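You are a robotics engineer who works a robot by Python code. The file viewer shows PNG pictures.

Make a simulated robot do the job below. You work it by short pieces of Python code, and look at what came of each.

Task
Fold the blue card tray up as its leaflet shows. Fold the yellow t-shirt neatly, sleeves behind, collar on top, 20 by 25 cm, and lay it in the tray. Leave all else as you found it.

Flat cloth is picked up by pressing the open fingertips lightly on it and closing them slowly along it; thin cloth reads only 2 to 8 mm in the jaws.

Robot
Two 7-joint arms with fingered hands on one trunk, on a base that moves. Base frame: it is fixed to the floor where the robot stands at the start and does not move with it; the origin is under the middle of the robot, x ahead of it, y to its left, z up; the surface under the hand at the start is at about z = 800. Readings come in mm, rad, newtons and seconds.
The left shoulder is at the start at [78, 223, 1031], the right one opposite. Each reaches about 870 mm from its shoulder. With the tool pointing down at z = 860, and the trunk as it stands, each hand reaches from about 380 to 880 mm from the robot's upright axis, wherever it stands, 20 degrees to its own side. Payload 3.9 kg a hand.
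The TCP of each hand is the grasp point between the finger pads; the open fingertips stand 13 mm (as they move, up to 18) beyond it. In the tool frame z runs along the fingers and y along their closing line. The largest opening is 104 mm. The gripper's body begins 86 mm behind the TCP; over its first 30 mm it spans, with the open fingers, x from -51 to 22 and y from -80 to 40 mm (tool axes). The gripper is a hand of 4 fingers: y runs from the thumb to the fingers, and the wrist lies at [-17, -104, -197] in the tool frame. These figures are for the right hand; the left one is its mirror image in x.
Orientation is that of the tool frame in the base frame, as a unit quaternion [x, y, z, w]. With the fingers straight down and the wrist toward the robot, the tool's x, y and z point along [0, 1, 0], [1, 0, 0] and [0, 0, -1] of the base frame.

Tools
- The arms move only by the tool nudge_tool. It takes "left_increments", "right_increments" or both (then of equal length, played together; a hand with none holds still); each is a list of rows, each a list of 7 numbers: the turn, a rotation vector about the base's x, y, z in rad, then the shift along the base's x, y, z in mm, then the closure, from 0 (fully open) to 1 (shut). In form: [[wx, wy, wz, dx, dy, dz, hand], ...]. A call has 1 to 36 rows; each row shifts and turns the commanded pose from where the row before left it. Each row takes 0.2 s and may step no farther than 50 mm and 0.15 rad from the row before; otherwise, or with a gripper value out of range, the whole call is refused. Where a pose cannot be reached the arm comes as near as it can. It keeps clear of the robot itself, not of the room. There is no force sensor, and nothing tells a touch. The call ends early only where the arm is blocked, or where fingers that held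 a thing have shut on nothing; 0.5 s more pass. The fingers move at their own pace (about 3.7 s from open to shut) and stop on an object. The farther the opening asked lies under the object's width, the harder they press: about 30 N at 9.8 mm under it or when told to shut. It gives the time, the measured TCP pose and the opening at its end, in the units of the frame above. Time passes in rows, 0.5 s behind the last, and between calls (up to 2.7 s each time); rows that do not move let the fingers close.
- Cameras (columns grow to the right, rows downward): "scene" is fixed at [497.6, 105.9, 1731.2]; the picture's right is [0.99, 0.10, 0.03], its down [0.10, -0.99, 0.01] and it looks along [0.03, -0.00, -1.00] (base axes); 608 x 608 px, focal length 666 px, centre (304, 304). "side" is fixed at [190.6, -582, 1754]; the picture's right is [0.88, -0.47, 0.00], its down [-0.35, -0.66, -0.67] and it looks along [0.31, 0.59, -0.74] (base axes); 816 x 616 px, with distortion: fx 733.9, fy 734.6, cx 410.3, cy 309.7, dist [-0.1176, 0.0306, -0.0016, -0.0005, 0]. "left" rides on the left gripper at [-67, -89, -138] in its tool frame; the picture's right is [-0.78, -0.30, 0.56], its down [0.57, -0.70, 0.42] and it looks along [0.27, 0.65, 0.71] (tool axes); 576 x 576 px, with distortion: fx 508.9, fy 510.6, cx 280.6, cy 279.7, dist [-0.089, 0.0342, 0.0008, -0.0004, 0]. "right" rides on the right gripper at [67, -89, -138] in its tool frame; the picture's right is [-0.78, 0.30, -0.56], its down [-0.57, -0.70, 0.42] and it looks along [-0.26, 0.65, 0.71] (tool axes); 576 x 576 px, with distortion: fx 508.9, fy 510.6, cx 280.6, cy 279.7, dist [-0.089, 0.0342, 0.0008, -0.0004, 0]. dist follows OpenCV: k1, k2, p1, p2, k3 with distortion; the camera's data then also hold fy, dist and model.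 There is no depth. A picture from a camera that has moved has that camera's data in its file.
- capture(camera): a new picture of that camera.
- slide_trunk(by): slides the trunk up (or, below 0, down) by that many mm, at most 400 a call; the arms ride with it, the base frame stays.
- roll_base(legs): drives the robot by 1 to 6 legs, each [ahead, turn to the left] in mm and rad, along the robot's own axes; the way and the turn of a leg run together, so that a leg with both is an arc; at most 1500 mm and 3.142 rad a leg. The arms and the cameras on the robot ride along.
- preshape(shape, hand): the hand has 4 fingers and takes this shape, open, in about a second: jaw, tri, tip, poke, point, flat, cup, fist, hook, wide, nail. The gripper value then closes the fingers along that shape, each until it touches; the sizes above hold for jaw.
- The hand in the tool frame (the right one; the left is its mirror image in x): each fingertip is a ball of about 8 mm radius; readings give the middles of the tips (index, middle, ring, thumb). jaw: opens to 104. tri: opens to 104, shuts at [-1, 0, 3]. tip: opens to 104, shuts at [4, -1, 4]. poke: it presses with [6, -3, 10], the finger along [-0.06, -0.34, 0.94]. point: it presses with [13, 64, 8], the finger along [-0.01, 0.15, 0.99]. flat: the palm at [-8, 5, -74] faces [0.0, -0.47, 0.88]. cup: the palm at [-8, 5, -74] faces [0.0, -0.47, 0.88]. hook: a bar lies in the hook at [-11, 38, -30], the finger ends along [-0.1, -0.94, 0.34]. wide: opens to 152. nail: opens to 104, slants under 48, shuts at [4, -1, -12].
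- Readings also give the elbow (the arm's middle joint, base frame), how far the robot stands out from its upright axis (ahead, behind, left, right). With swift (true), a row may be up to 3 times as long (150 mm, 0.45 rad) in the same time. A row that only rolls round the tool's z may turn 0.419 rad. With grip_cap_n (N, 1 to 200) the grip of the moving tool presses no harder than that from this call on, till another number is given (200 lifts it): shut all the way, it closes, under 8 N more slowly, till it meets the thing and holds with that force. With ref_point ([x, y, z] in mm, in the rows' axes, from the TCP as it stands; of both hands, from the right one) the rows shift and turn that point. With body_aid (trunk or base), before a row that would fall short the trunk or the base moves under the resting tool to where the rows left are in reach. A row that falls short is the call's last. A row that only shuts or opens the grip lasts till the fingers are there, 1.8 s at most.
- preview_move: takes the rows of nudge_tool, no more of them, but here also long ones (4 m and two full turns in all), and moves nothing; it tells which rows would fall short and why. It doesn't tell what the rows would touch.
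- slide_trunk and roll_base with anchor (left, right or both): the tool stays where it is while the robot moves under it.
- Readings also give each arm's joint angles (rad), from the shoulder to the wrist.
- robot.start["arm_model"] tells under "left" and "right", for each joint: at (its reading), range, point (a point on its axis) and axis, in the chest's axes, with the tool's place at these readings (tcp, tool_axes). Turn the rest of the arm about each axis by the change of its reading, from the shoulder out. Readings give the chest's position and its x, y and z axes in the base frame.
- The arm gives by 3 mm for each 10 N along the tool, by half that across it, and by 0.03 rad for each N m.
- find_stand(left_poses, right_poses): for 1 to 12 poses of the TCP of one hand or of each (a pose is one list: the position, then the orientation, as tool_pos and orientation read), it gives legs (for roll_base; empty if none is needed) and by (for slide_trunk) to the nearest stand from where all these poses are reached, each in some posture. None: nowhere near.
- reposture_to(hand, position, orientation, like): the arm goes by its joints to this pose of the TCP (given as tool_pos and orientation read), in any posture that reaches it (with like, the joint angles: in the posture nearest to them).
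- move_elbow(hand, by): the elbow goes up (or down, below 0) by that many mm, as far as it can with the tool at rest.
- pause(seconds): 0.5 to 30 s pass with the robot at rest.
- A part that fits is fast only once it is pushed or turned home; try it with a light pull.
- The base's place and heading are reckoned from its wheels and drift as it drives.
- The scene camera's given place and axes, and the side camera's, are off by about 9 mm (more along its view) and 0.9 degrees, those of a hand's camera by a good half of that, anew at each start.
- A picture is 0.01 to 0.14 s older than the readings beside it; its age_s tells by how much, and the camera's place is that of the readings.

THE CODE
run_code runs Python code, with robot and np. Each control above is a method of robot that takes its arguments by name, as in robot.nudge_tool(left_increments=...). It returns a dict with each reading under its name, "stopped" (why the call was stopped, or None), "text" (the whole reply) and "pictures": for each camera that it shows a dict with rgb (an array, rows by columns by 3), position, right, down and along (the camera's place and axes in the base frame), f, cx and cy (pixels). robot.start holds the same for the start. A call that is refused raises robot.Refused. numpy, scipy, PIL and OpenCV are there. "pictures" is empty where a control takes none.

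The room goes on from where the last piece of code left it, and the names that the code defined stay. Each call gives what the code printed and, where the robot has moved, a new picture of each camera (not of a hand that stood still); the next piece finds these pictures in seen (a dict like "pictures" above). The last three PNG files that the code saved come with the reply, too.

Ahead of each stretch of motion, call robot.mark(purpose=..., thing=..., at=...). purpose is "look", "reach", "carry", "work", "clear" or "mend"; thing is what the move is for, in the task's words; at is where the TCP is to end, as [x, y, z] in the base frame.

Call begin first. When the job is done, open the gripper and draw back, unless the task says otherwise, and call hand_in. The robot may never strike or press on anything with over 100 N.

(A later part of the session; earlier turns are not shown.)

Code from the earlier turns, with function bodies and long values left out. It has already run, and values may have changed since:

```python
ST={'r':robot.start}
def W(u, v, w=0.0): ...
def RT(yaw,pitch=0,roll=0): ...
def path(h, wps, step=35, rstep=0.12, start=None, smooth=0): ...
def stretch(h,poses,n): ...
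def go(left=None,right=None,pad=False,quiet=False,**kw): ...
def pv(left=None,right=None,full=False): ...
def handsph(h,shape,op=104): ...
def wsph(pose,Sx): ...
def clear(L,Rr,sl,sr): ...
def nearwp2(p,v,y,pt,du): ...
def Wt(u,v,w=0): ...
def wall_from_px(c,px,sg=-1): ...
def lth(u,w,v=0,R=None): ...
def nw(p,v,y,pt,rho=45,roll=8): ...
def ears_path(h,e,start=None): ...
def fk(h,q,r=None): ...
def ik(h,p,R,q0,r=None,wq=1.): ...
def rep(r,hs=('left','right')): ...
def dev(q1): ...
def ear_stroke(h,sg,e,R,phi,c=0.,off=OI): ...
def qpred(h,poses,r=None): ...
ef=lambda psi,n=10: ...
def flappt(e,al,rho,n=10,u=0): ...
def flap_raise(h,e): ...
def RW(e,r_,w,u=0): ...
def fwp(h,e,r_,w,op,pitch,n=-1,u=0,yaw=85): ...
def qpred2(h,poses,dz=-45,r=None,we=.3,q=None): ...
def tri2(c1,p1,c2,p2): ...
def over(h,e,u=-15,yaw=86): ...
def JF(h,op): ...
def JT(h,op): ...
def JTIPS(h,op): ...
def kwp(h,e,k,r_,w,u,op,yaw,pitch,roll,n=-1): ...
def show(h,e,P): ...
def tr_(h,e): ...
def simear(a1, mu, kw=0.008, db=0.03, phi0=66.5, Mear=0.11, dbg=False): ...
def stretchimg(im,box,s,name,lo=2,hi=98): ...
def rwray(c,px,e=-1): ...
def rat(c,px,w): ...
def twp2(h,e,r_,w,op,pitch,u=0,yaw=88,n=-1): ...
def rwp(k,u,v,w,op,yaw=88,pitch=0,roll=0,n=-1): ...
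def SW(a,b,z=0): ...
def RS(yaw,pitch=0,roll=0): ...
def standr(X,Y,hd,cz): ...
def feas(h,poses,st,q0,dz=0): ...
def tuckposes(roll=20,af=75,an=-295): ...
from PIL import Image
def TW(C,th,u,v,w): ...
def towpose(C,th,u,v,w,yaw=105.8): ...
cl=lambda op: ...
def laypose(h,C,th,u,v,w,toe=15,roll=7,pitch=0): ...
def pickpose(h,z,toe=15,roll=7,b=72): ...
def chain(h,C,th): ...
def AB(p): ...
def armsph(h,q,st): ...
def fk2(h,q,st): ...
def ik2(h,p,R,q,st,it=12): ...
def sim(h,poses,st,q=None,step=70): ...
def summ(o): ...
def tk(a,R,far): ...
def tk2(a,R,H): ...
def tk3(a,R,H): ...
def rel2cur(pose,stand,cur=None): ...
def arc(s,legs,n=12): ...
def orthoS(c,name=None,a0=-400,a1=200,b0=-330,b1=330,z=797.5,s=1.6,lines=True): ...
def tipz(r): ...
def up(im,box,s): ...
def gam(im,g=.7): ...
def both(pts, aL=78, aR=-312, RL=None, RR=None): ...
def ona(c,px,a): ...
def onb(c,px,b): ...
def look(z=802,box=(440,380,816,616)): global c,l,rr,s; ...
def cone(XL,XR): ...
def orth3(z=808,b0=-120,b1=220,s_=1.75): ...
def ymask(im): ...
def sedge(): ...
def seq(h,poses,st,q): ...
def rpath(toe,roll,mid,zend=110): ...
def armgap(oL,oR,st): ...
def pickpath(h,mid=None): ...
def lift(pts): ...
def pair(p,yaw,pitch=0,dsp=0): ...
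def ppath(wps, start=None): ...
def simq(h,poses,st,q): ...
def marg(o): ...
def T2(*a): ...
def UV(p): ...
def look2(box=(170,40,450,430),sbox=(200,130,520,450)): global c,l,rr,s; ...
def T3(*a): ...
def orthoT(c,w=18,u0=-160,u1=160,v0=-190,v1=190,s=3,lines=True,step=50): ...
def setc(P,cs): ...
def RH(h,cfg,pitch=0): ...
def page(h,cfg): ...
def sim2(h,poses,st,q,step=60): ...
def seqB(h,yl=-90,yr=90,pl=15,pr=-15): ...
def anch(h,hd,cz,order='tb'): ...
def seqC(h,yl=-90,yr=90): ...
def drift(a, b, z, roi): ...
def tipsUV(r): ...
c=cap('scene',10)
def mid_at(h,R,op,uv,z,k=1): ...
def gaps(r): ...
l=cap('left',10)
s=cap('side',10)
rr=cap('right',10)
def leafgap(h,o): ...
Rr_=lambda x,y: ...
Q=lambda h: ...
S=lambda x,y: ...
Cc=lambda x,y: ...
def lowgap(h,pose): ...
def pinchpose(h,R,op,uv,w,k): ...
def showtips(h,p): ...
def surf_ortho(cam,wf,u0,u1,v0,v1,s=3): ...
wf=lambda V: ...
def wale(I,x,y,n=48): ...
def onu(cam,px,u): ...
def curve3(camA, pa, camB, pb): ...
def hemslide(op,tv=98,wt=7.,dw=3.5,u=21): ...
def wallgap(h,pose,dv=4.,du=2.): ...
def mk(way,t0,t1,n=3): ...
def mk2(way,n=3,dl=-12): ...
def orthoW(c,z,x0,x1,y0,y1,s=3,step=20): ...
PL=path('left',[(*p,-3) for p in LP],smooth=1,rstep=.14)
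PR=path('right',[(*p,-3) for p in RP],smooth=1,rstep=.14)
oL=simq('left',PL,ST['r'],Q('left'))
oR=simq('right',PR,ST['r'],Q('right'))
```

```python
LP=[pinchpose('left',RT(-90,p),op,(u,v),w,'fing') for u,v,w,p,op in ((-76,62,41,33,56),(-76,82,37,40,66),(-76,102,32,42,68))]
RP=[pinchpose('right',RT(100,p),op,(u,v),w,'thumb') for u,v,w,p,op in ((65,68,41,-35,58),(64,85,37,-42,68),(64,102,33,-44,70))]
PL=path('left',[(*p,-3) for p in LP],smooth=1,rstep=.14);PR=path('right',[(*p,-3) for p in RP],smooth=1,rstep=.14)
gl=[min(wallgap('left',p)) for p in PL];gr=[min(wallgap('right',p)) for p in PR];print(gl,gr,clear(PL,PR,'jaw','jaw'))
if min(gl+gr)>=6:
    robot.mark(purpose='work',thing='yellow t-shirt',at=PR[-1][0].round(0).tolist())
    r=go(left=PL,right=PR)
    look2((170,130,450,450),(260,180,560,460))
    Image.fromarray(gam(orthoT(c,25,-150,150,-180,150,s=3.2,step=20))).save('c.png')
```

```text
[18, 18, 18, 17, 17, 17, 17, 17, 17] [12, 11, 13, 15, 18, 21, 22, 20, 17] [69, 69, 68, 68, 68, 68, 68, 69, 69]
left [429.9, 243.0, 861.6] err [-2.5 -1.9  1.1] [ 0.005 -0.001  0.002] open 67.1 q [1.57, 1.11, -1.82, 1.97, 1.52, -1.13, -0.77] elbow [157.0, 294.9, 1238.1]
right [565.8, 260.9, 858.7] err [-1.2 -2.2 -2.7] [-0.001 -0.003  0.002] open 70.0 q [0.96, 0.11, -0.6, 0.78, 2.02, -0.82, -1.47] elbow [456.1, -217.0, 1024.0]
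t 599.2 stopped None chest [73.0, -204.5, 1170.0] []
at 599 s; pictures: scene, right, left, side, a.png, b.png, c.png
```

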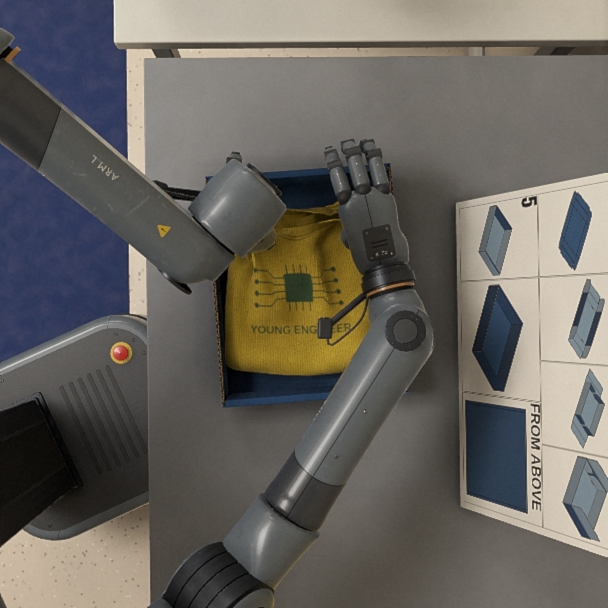

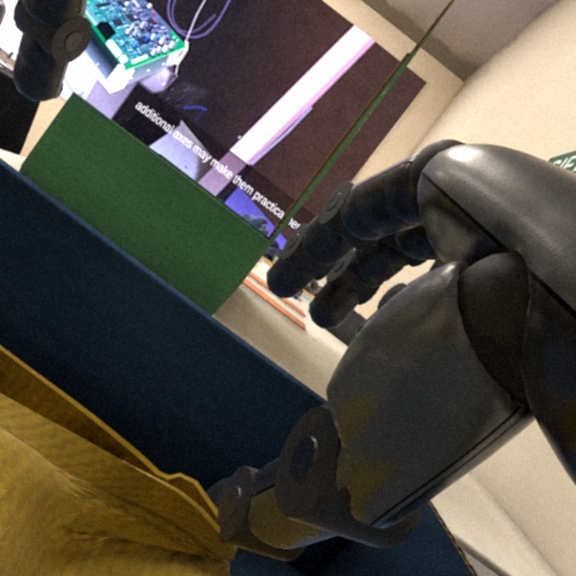

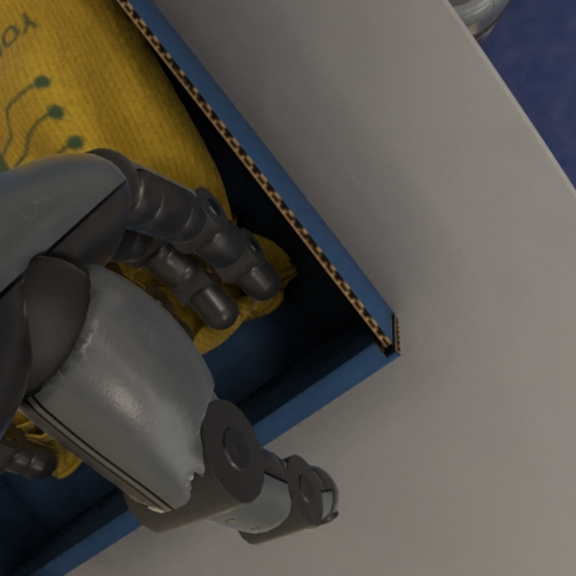

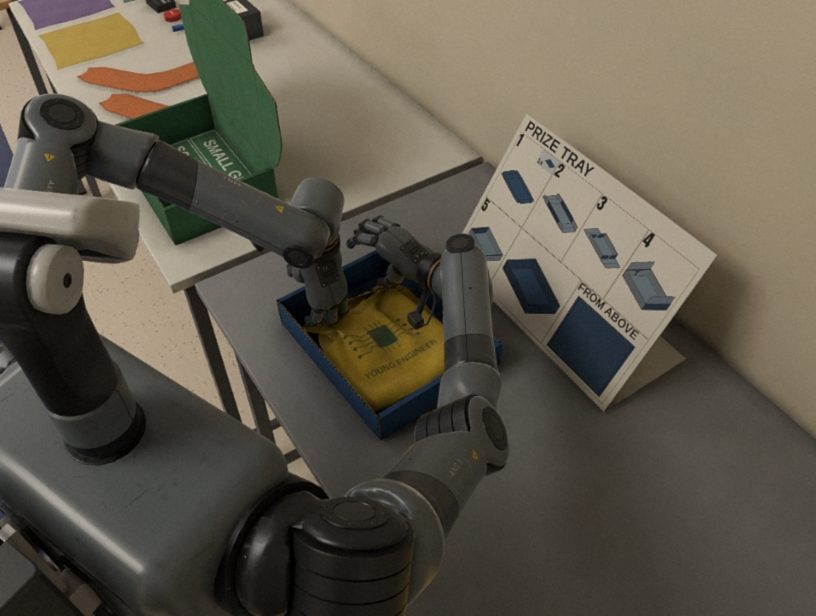

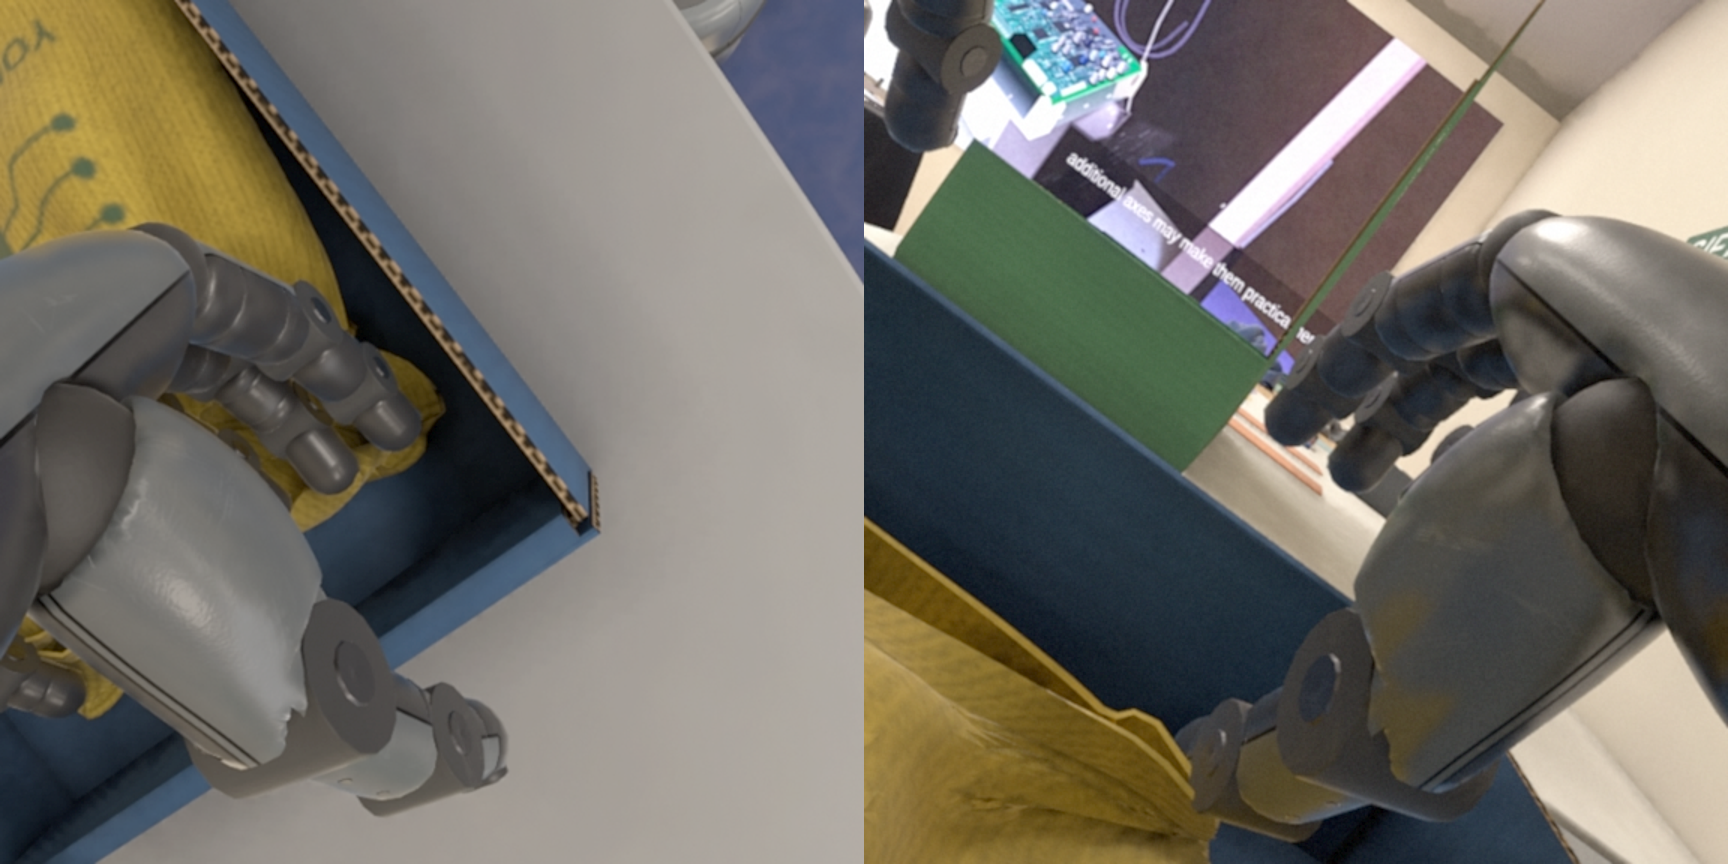

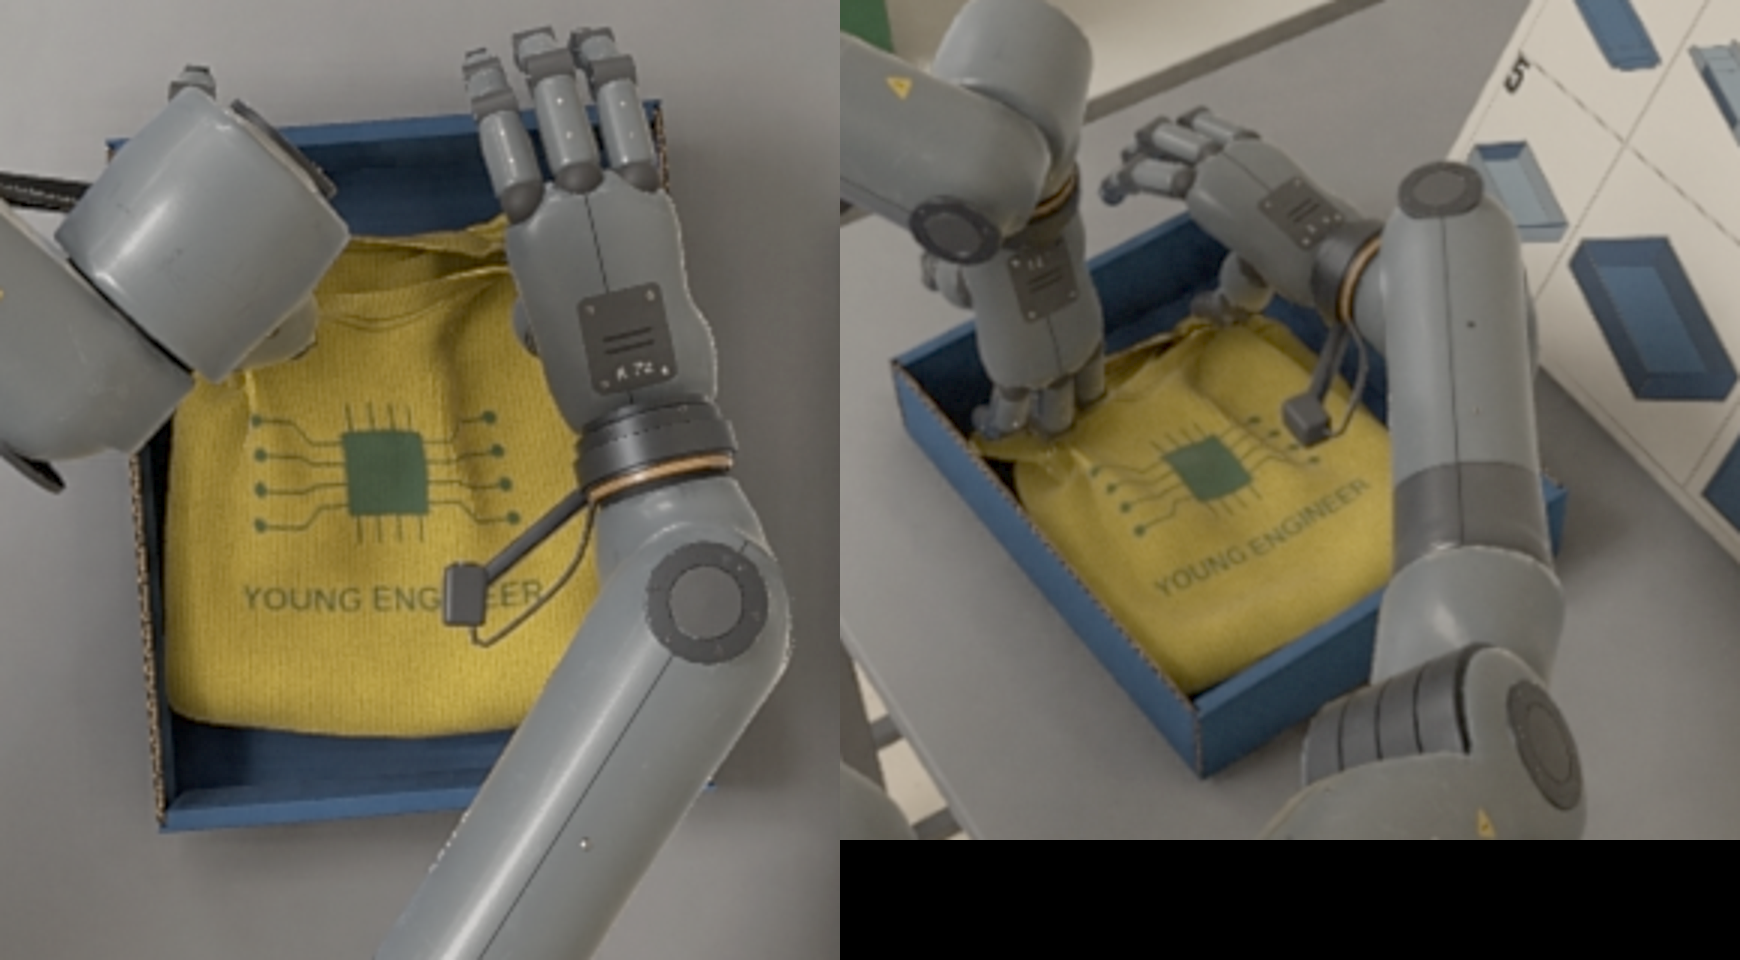

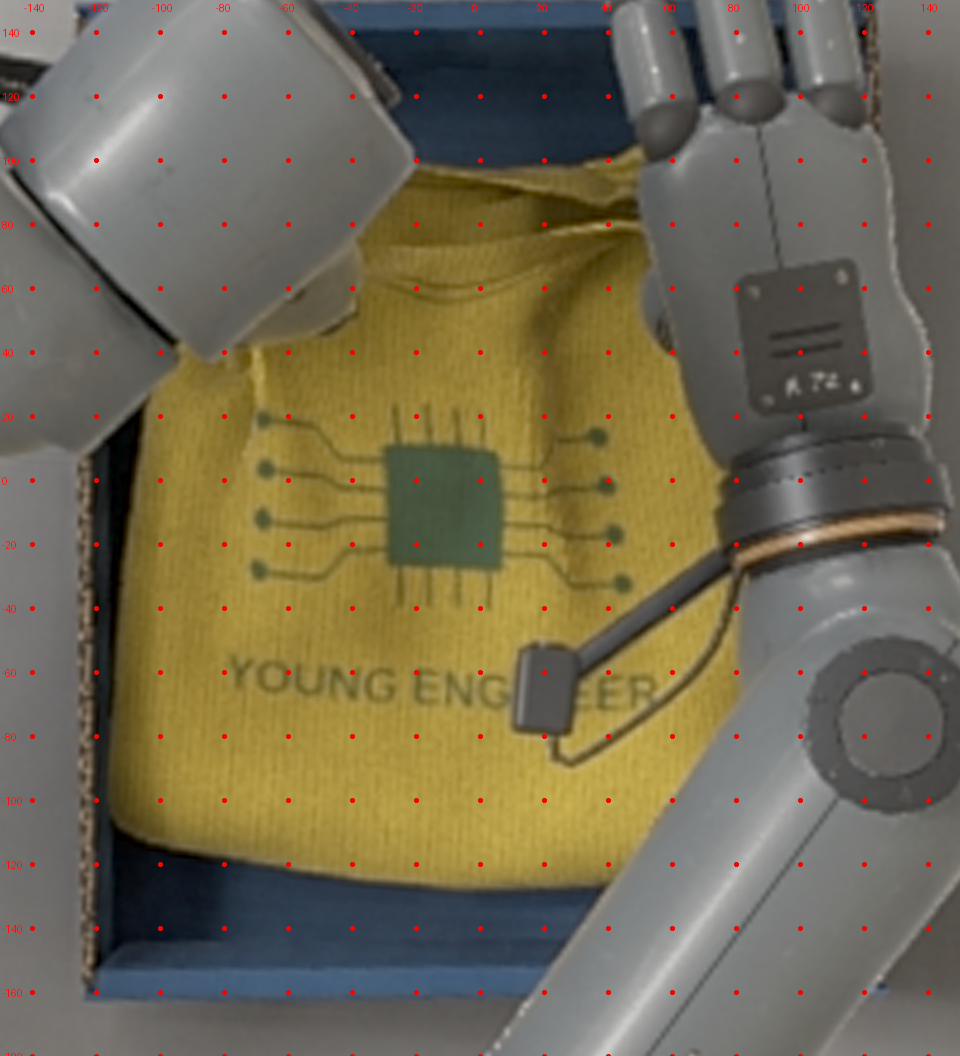

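```python
Image.fromarray(gam(up(rr['rgb'],(0,300,330,576),4),.45)).save('a.png')
Image.fromarray(np.hstack([gam(up(l['rgb'],(100,160,330,400),3.6),.55),gam(up(l['rgb'],(0,370,150,520),5.76),.55)])).save('b.png')
Image.fromarray(gam(up(s['rgb'],(290,255,450,385),9),.6)).save('c.png')
tipsUV(ST['r'])
```

```text
left tips u,v,z [[-90.9, 100.6, 830.9], [-68.5, 99.8, 832.1], [-45.9, 98.7, 833.9], [-79.9, 161.3, 887.5]]
right tips u,v,z [[40.8, 159.1, 884.4], [62.2, 162.2, 884.9], [84.2, 164.0, 888.3], [64.1, 99.4, 826.2]]
at 599 s; pictures: a.png, b.png, c.png
```

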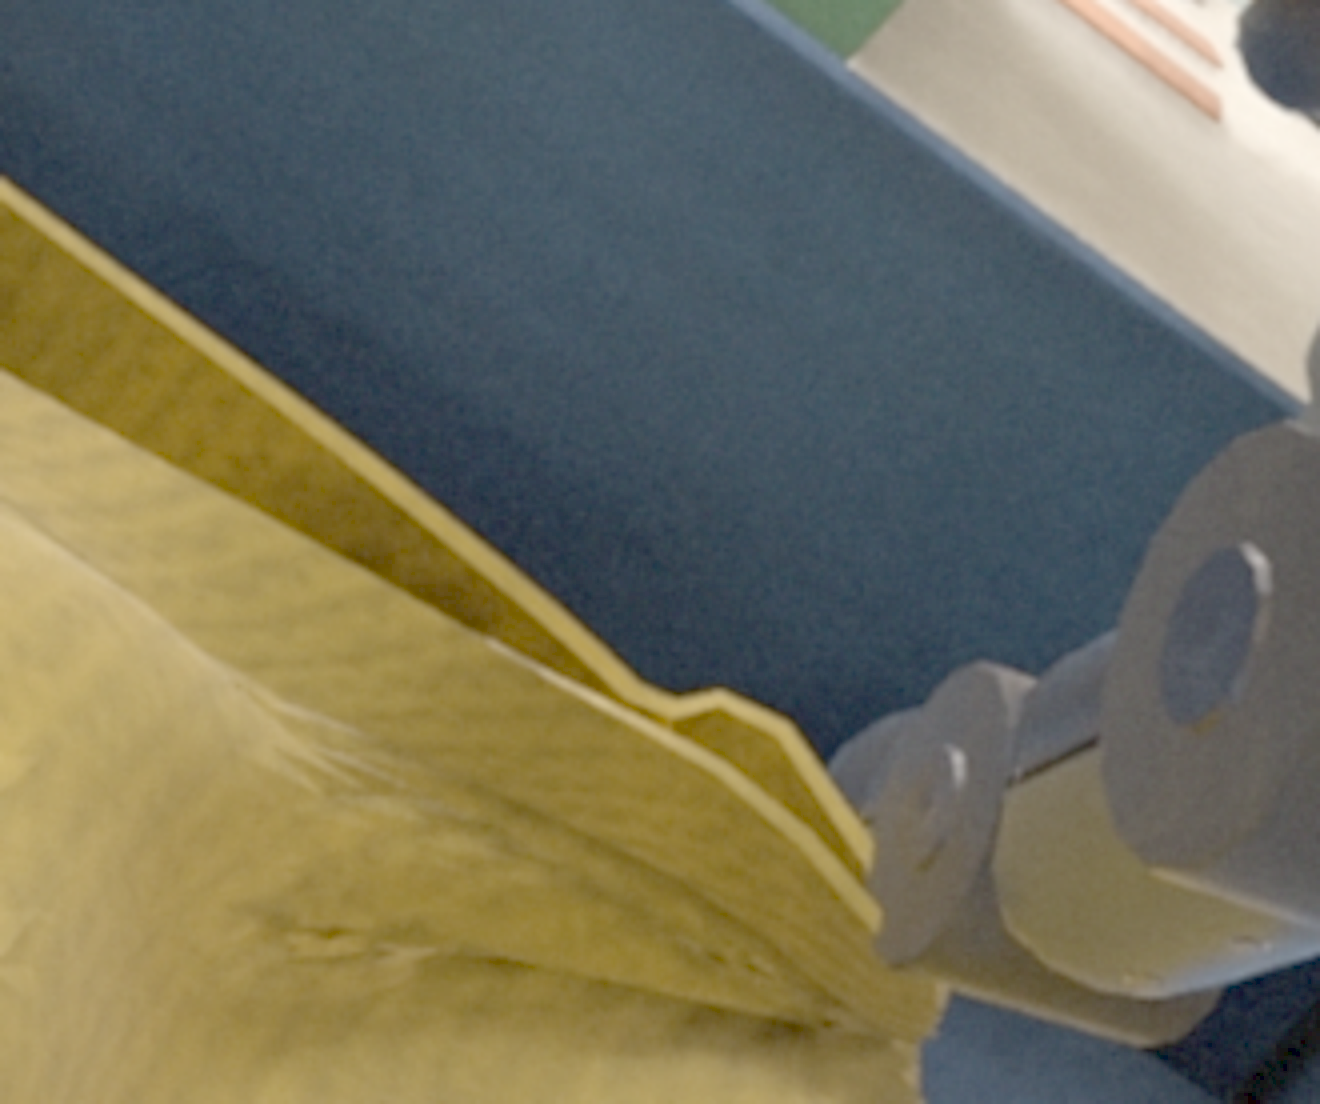

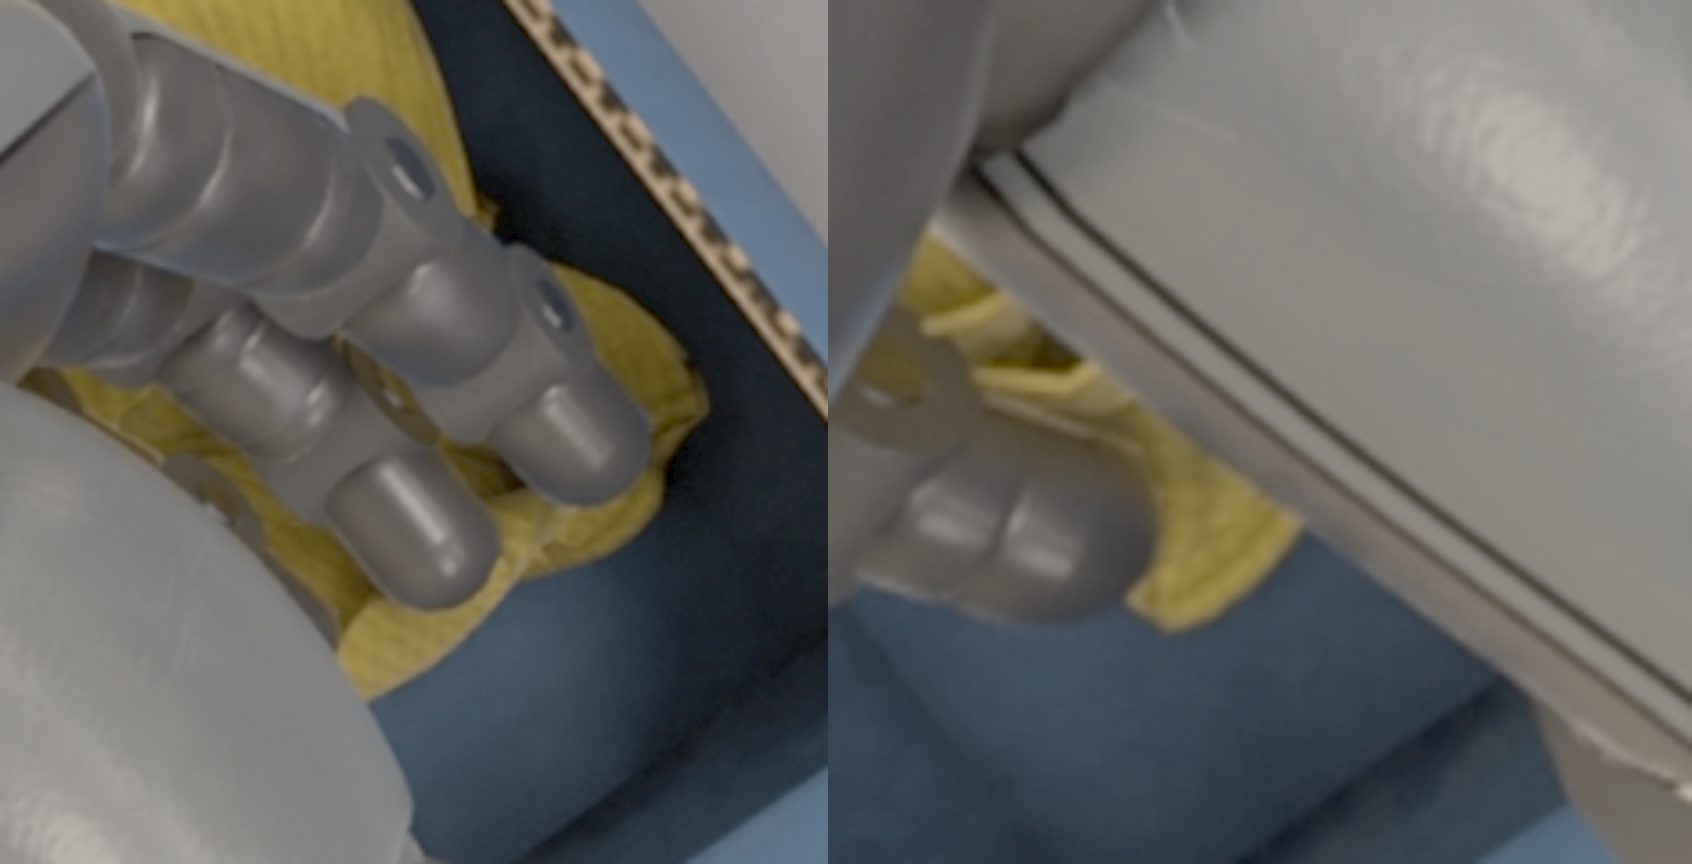

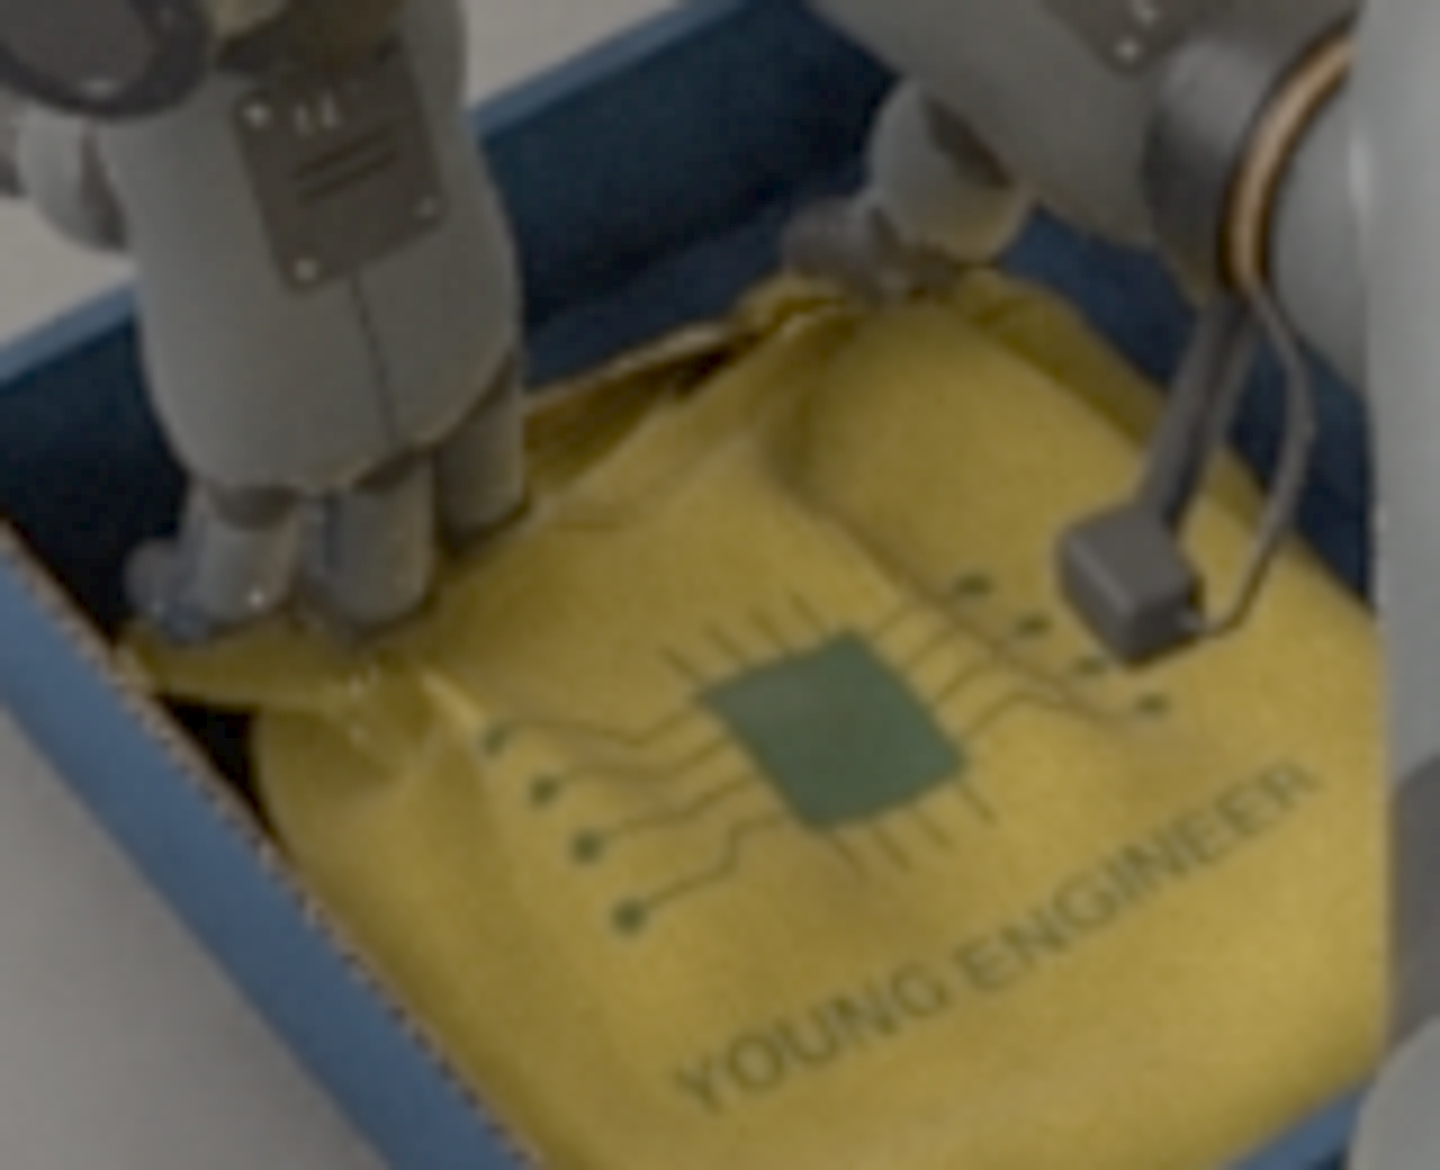

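```python
LP=[pinchpose('left',RT(-90,p),op,(u,v),w,'fing') for u,v,w,p,op in ((-76,112,30,44,70),(-76,121,31,45,70),(-76,123,48,45,70),(-76,122,75,42,70))]
RP=[pinchpose('right',RT(100,p),op,(u,v),w,'thumb') for u,v,w,p,op in ((63,113,32,-46,72),(62,122,34,-47,72),(62,124,52,-47,72),(62,123,79,-44,72))]
PL=path('left',[(*p,-2) for p in LP],smooth=1,rstep=.14);PR=path('right',[(*p,-2) for p in RP],smooth=1,rstep=.14)
gl=[min(wallgap('left',p)) for p in PL];gr=[min(wallgap('right',p)) for p in PR];print(gl,gr,clear(PL,PR,'jaw','jaw'))
_=pv(left=PL,right=PR)
if min(gl+gr)>=3:
    robot.mark(purpose='work',thing='yellow t-shirt',at=PR[-1][0].round(0).tolist())
    r=go(left=PL,right=PR)
    look2((170,130,450,450),(260,180,560,460))
    Image.fromarray(gam(orthoT(c,25,-150,150,-180,150,s=3.2,step=20))).save('c.png')
```

```text
[17, 17, 16, 12, 10, 9, 10, 15] [13, 10, 9, 11, 9, 8, 9, 16] [68, 68, 68, 68, 68, 68, 67, 67]
every row is in reach
left fingertips at the last pose, as now bent (base frame): [[421.0, 235.0, 875.0], [443.0, 237.0, 875.0], [465.0, 238.0, 877.0], [424.0, 296.0, 931.0]]
right fingertips at the last pose, as now bent (base frame): [[541.0, 310.0, 932.0], [562.0, 317.0, 932.0], [584.0, 321.0, 935.0], [571.0, 255.0, 874.0]]
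left [427.4, 263.3, 905.5] err [-2.3 -2.1  1.3] [ 0.003 -0.007 -0.   ] open 68.9 q [1.62, 1.19, -1.78, 1.99, 1.6, -1.2, -0.85] elbow [136.0, 298.9, 1256.1]
right [561.1, 282.4, 904.7] err [-1.  -1.9 -3.4] [ 0.003  0.003 -0.001] open 72.4 q [1.03, 0.13, -0.66, 0.84, 2.04, -0.76, -1.35] elbow [464.9, -211.9, 1042.1]
t 601.3 stopped None chest [72.7, -204.6, 1170.8] []
at 601 s; pictures: scene, right, left, side, a.png, b.png, c.png
```

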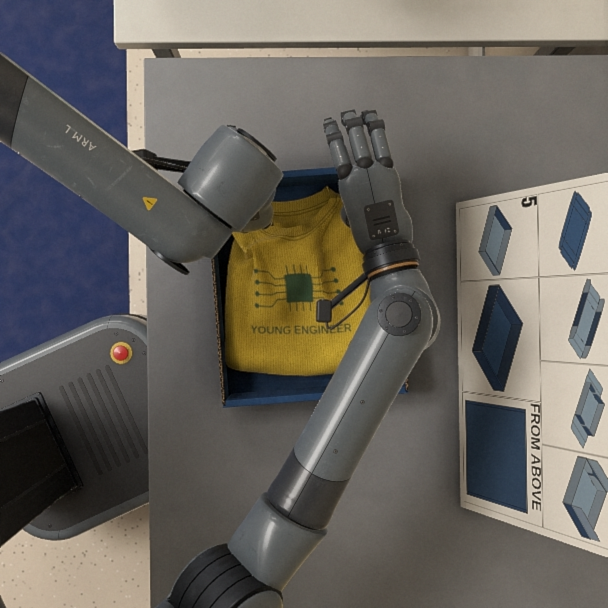

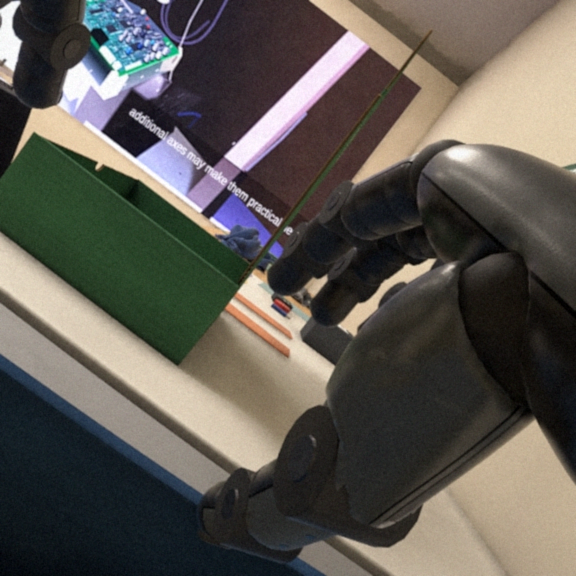

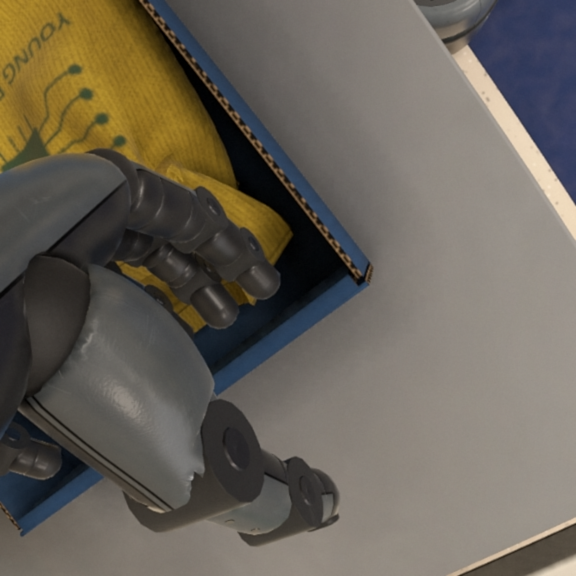

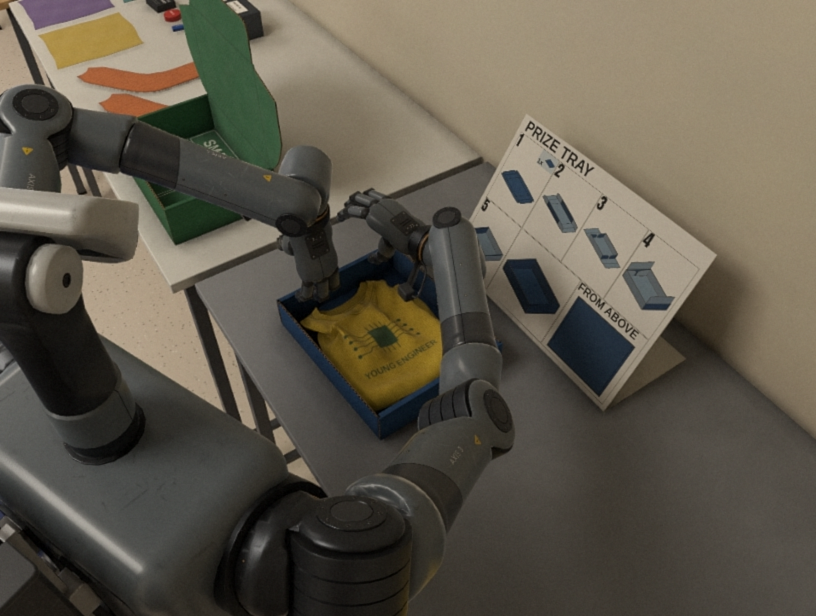

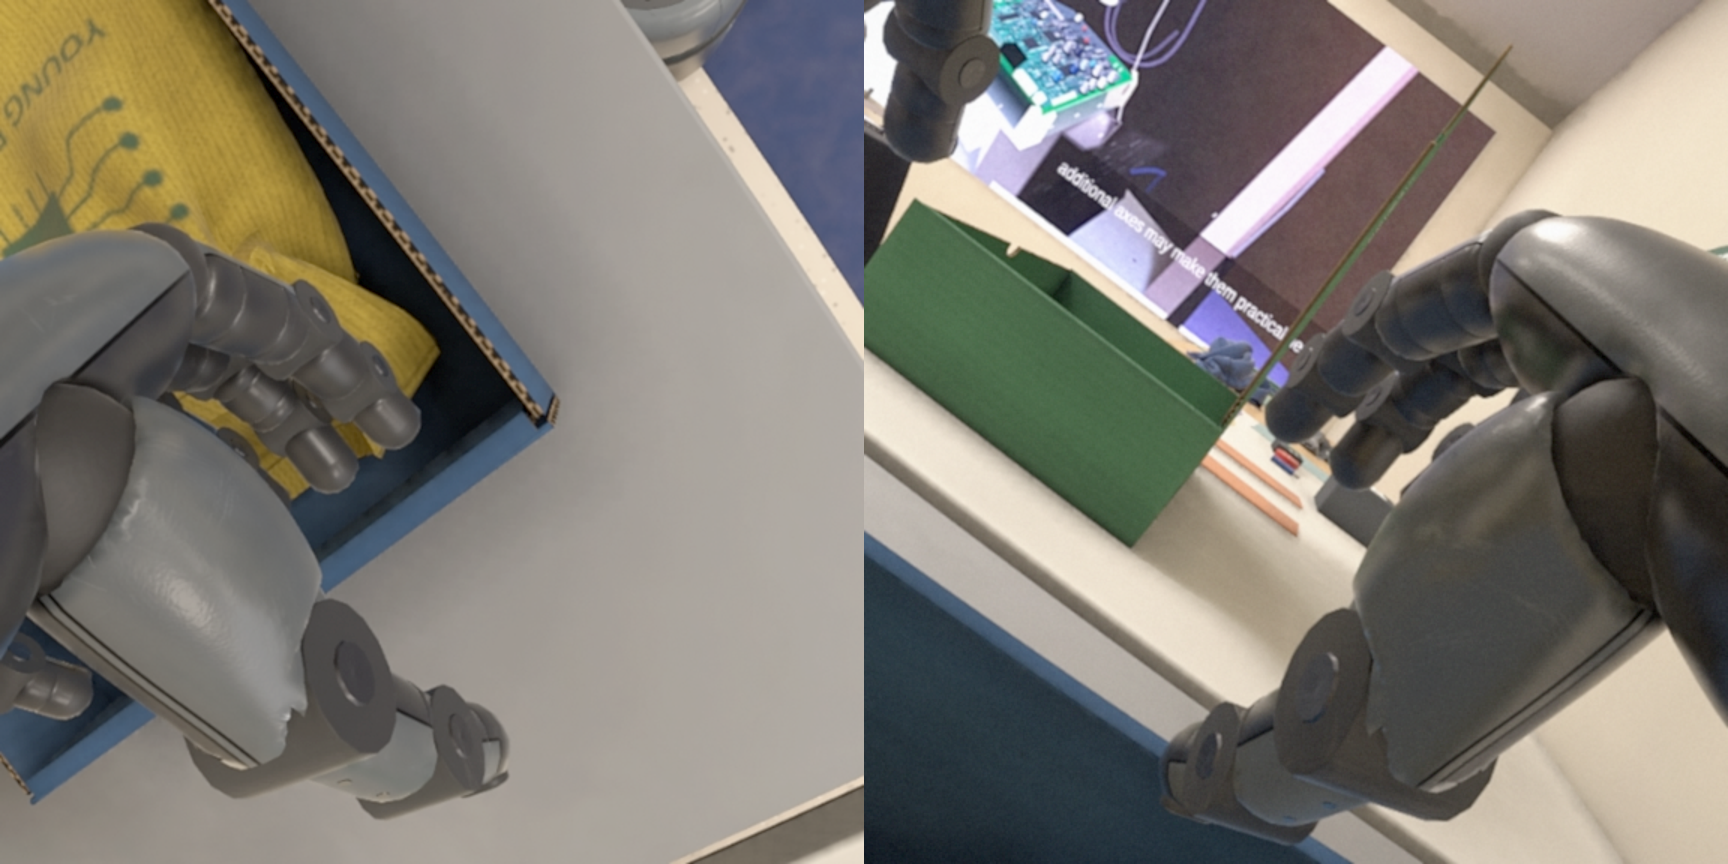

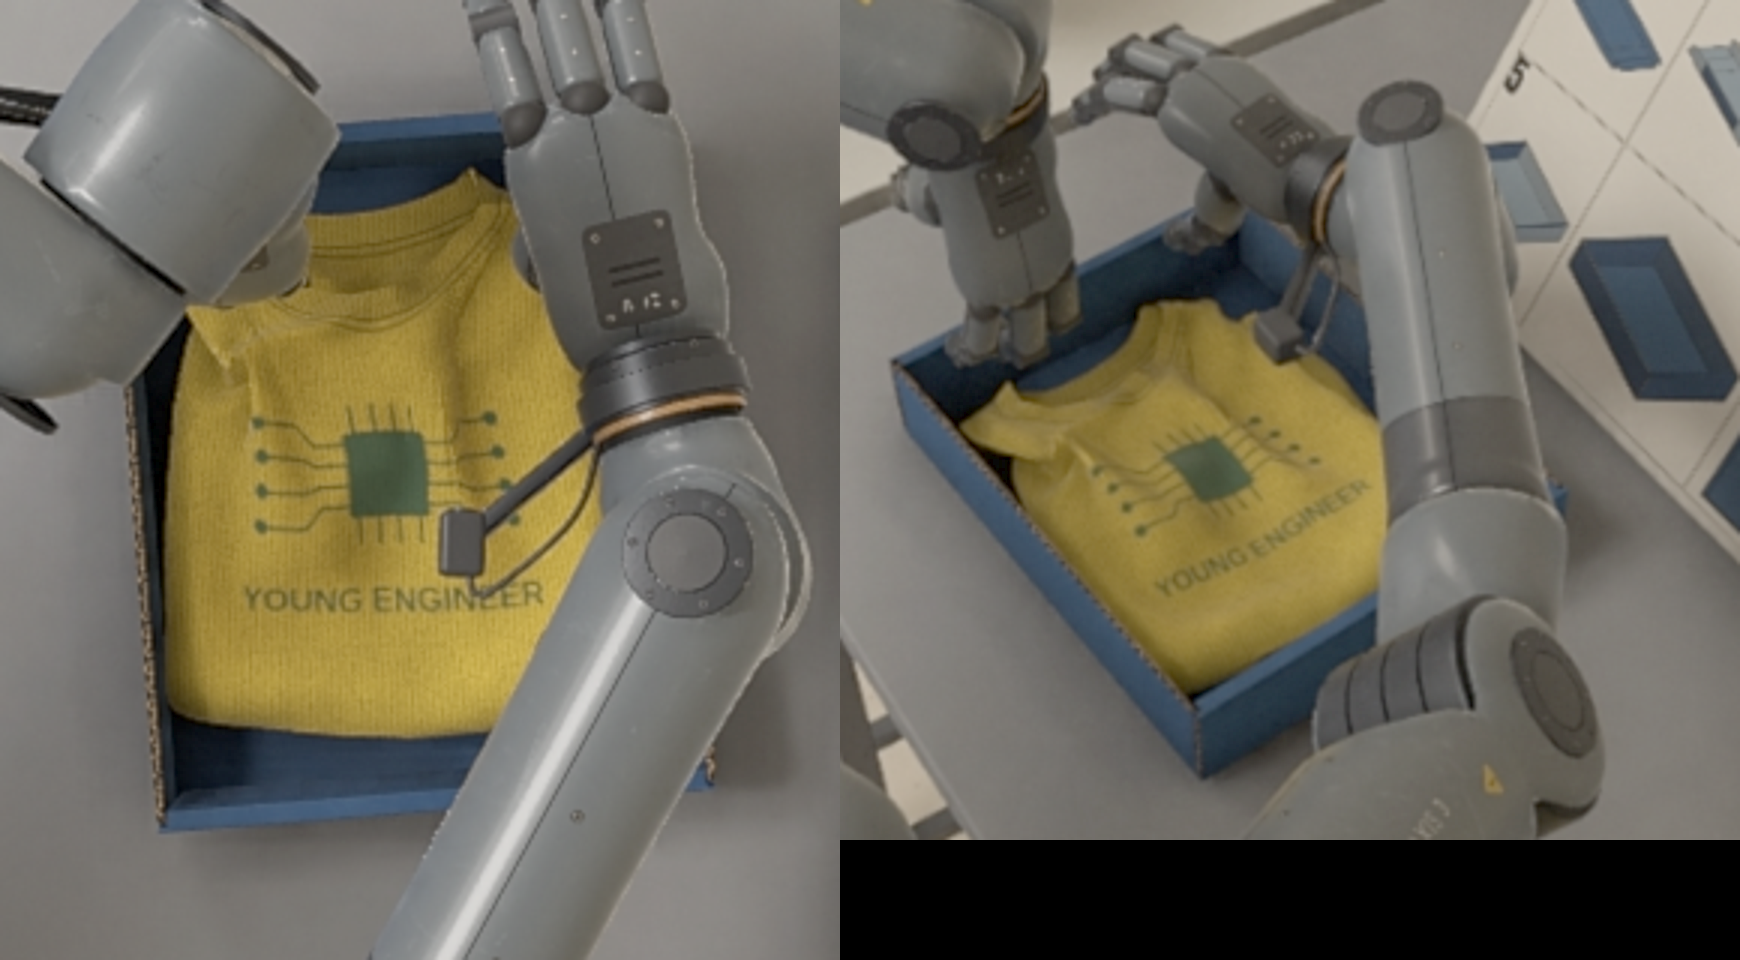

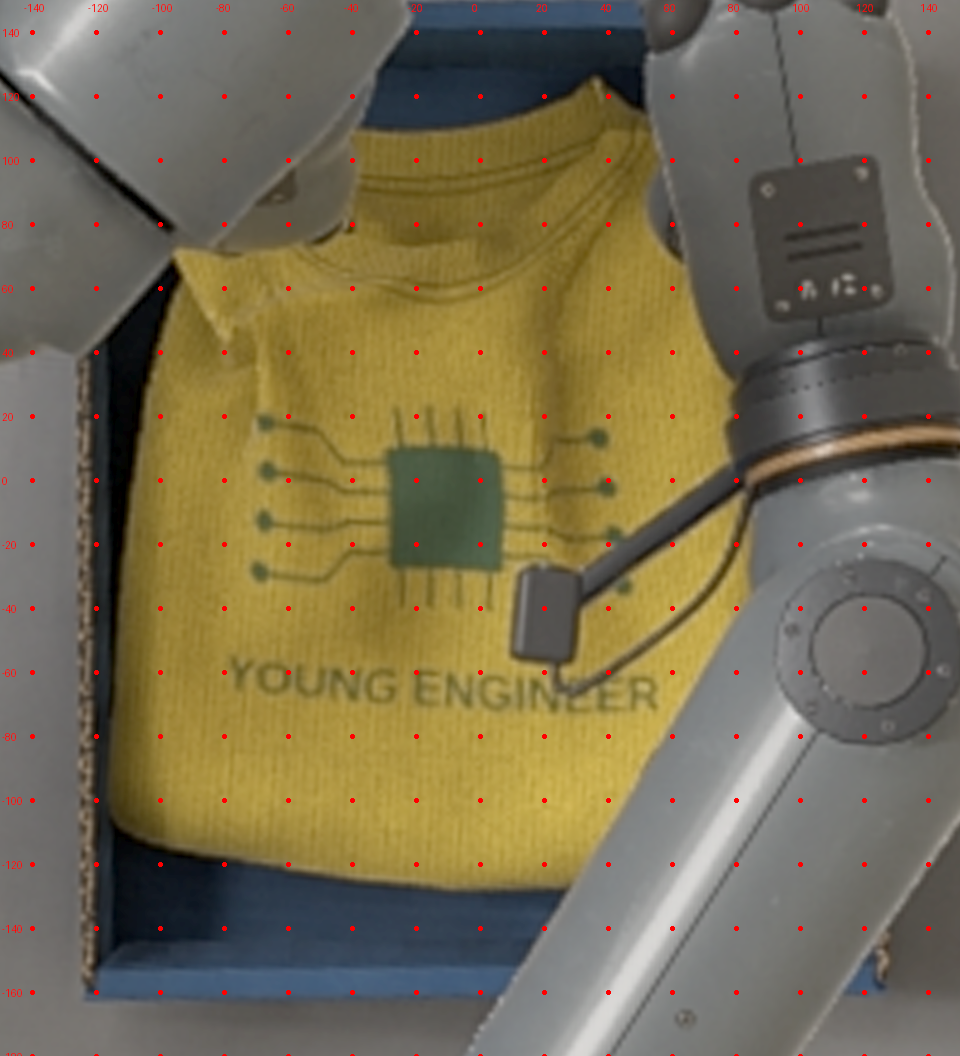

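```python
Lw=[(W(-110,135,160),RT(-90,30),cl(78),-3),(W(-235,110,185),RT(-90,10),cl(90),-4)]
Rw=[(W(50,90,170),RT(100,-30),cl(80),-2),(W(20,-270,200),RT(100,-10),cl(90),-8)]
PL=path('left',Lw,smooth=2);PR=path('right',Rw,smooth=2)
n=max(len(PL),len(PR));PLs=stretch('left',PL,n);PRs=stretch('right',PR,n)
oL=simq('left',PLs,ST['r'],Q('left'));oR=simq('right',PRs,ST['r'],Q('right'))
print(oL[1::3].round(2));print(oR[1::3].round(2));print(armgap(oL,oR,ST['r']),leafgap('right',oR))
print([min(wallgap('left',p)) for p in PLs],[min(wallgap('right',p)) for p in PRs])
_=pv(left=PL,right=PR)
Image.fromarray(gam(up(s['rgb'],(290,265,450,385),9),.6)).save('a.png')
Image.fromarray(gam(up(l['rgb'],(0,0,400,400),3),.7)).save('b.png')
```

```text
[[ 1.64  1.27 -1.73  2.02  1.72 -1.2  -0.93  0.  ]
 [ 1.66  1.42 -1.67  2.11  1.88 -1.21 -1.01  0.  ]
 [ 1.66  1.64 -1.63  2.25  2.07 -1.2  -1.13  0.  ]
 [ 1.66  1.87 -1.63  2.36  2.27 -1.22 -1.29  0.  ]]
[[ 1.07  0.41 -0.89  1.25  1.89 -0.66 -0.88  0.01]
 [ 1.06  0.79 -0.95  1.7   1.81 -0.71 -0.57  0.  ]
 [ 0.93  1.19 -0.84  2.    1.94 -0.82 -0.59  0.  ]
 [ 0.76  1.6  -0.67  2.15  2.24 -0.92 -0.81  0.  ]]
[70, 71, 73, 80, 101, 132, 170, 210, 252, 295, 298] [140, 160, 178, 189, 197, 205, 213, 217, 219, 222, 224]
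[24, 32, 42, 52, 62, 70, 76, 85, 97, 112, 128] [48, 76, 90, 100, 107, 103, 96, 106, 130, 135, 148]
every row is in reach
left fingertips at the last pose, as now bent (base frame): [[271.0, 161.0, 972.0], [293.0, 164.0, 973.0], [314.0, 167.0, 975.0], [271.0, 246.0, 988.0]]
right fingertips at the last pose, as now bent (base frame): [[556.0, -103.0, 999.0], [577.0, -97.0, 999.0], [598.0, -91.0, 1003.0], [593.0, -183.0, 985.0]]
at 601 s; pictures: scene, side, a.png, b.png
```

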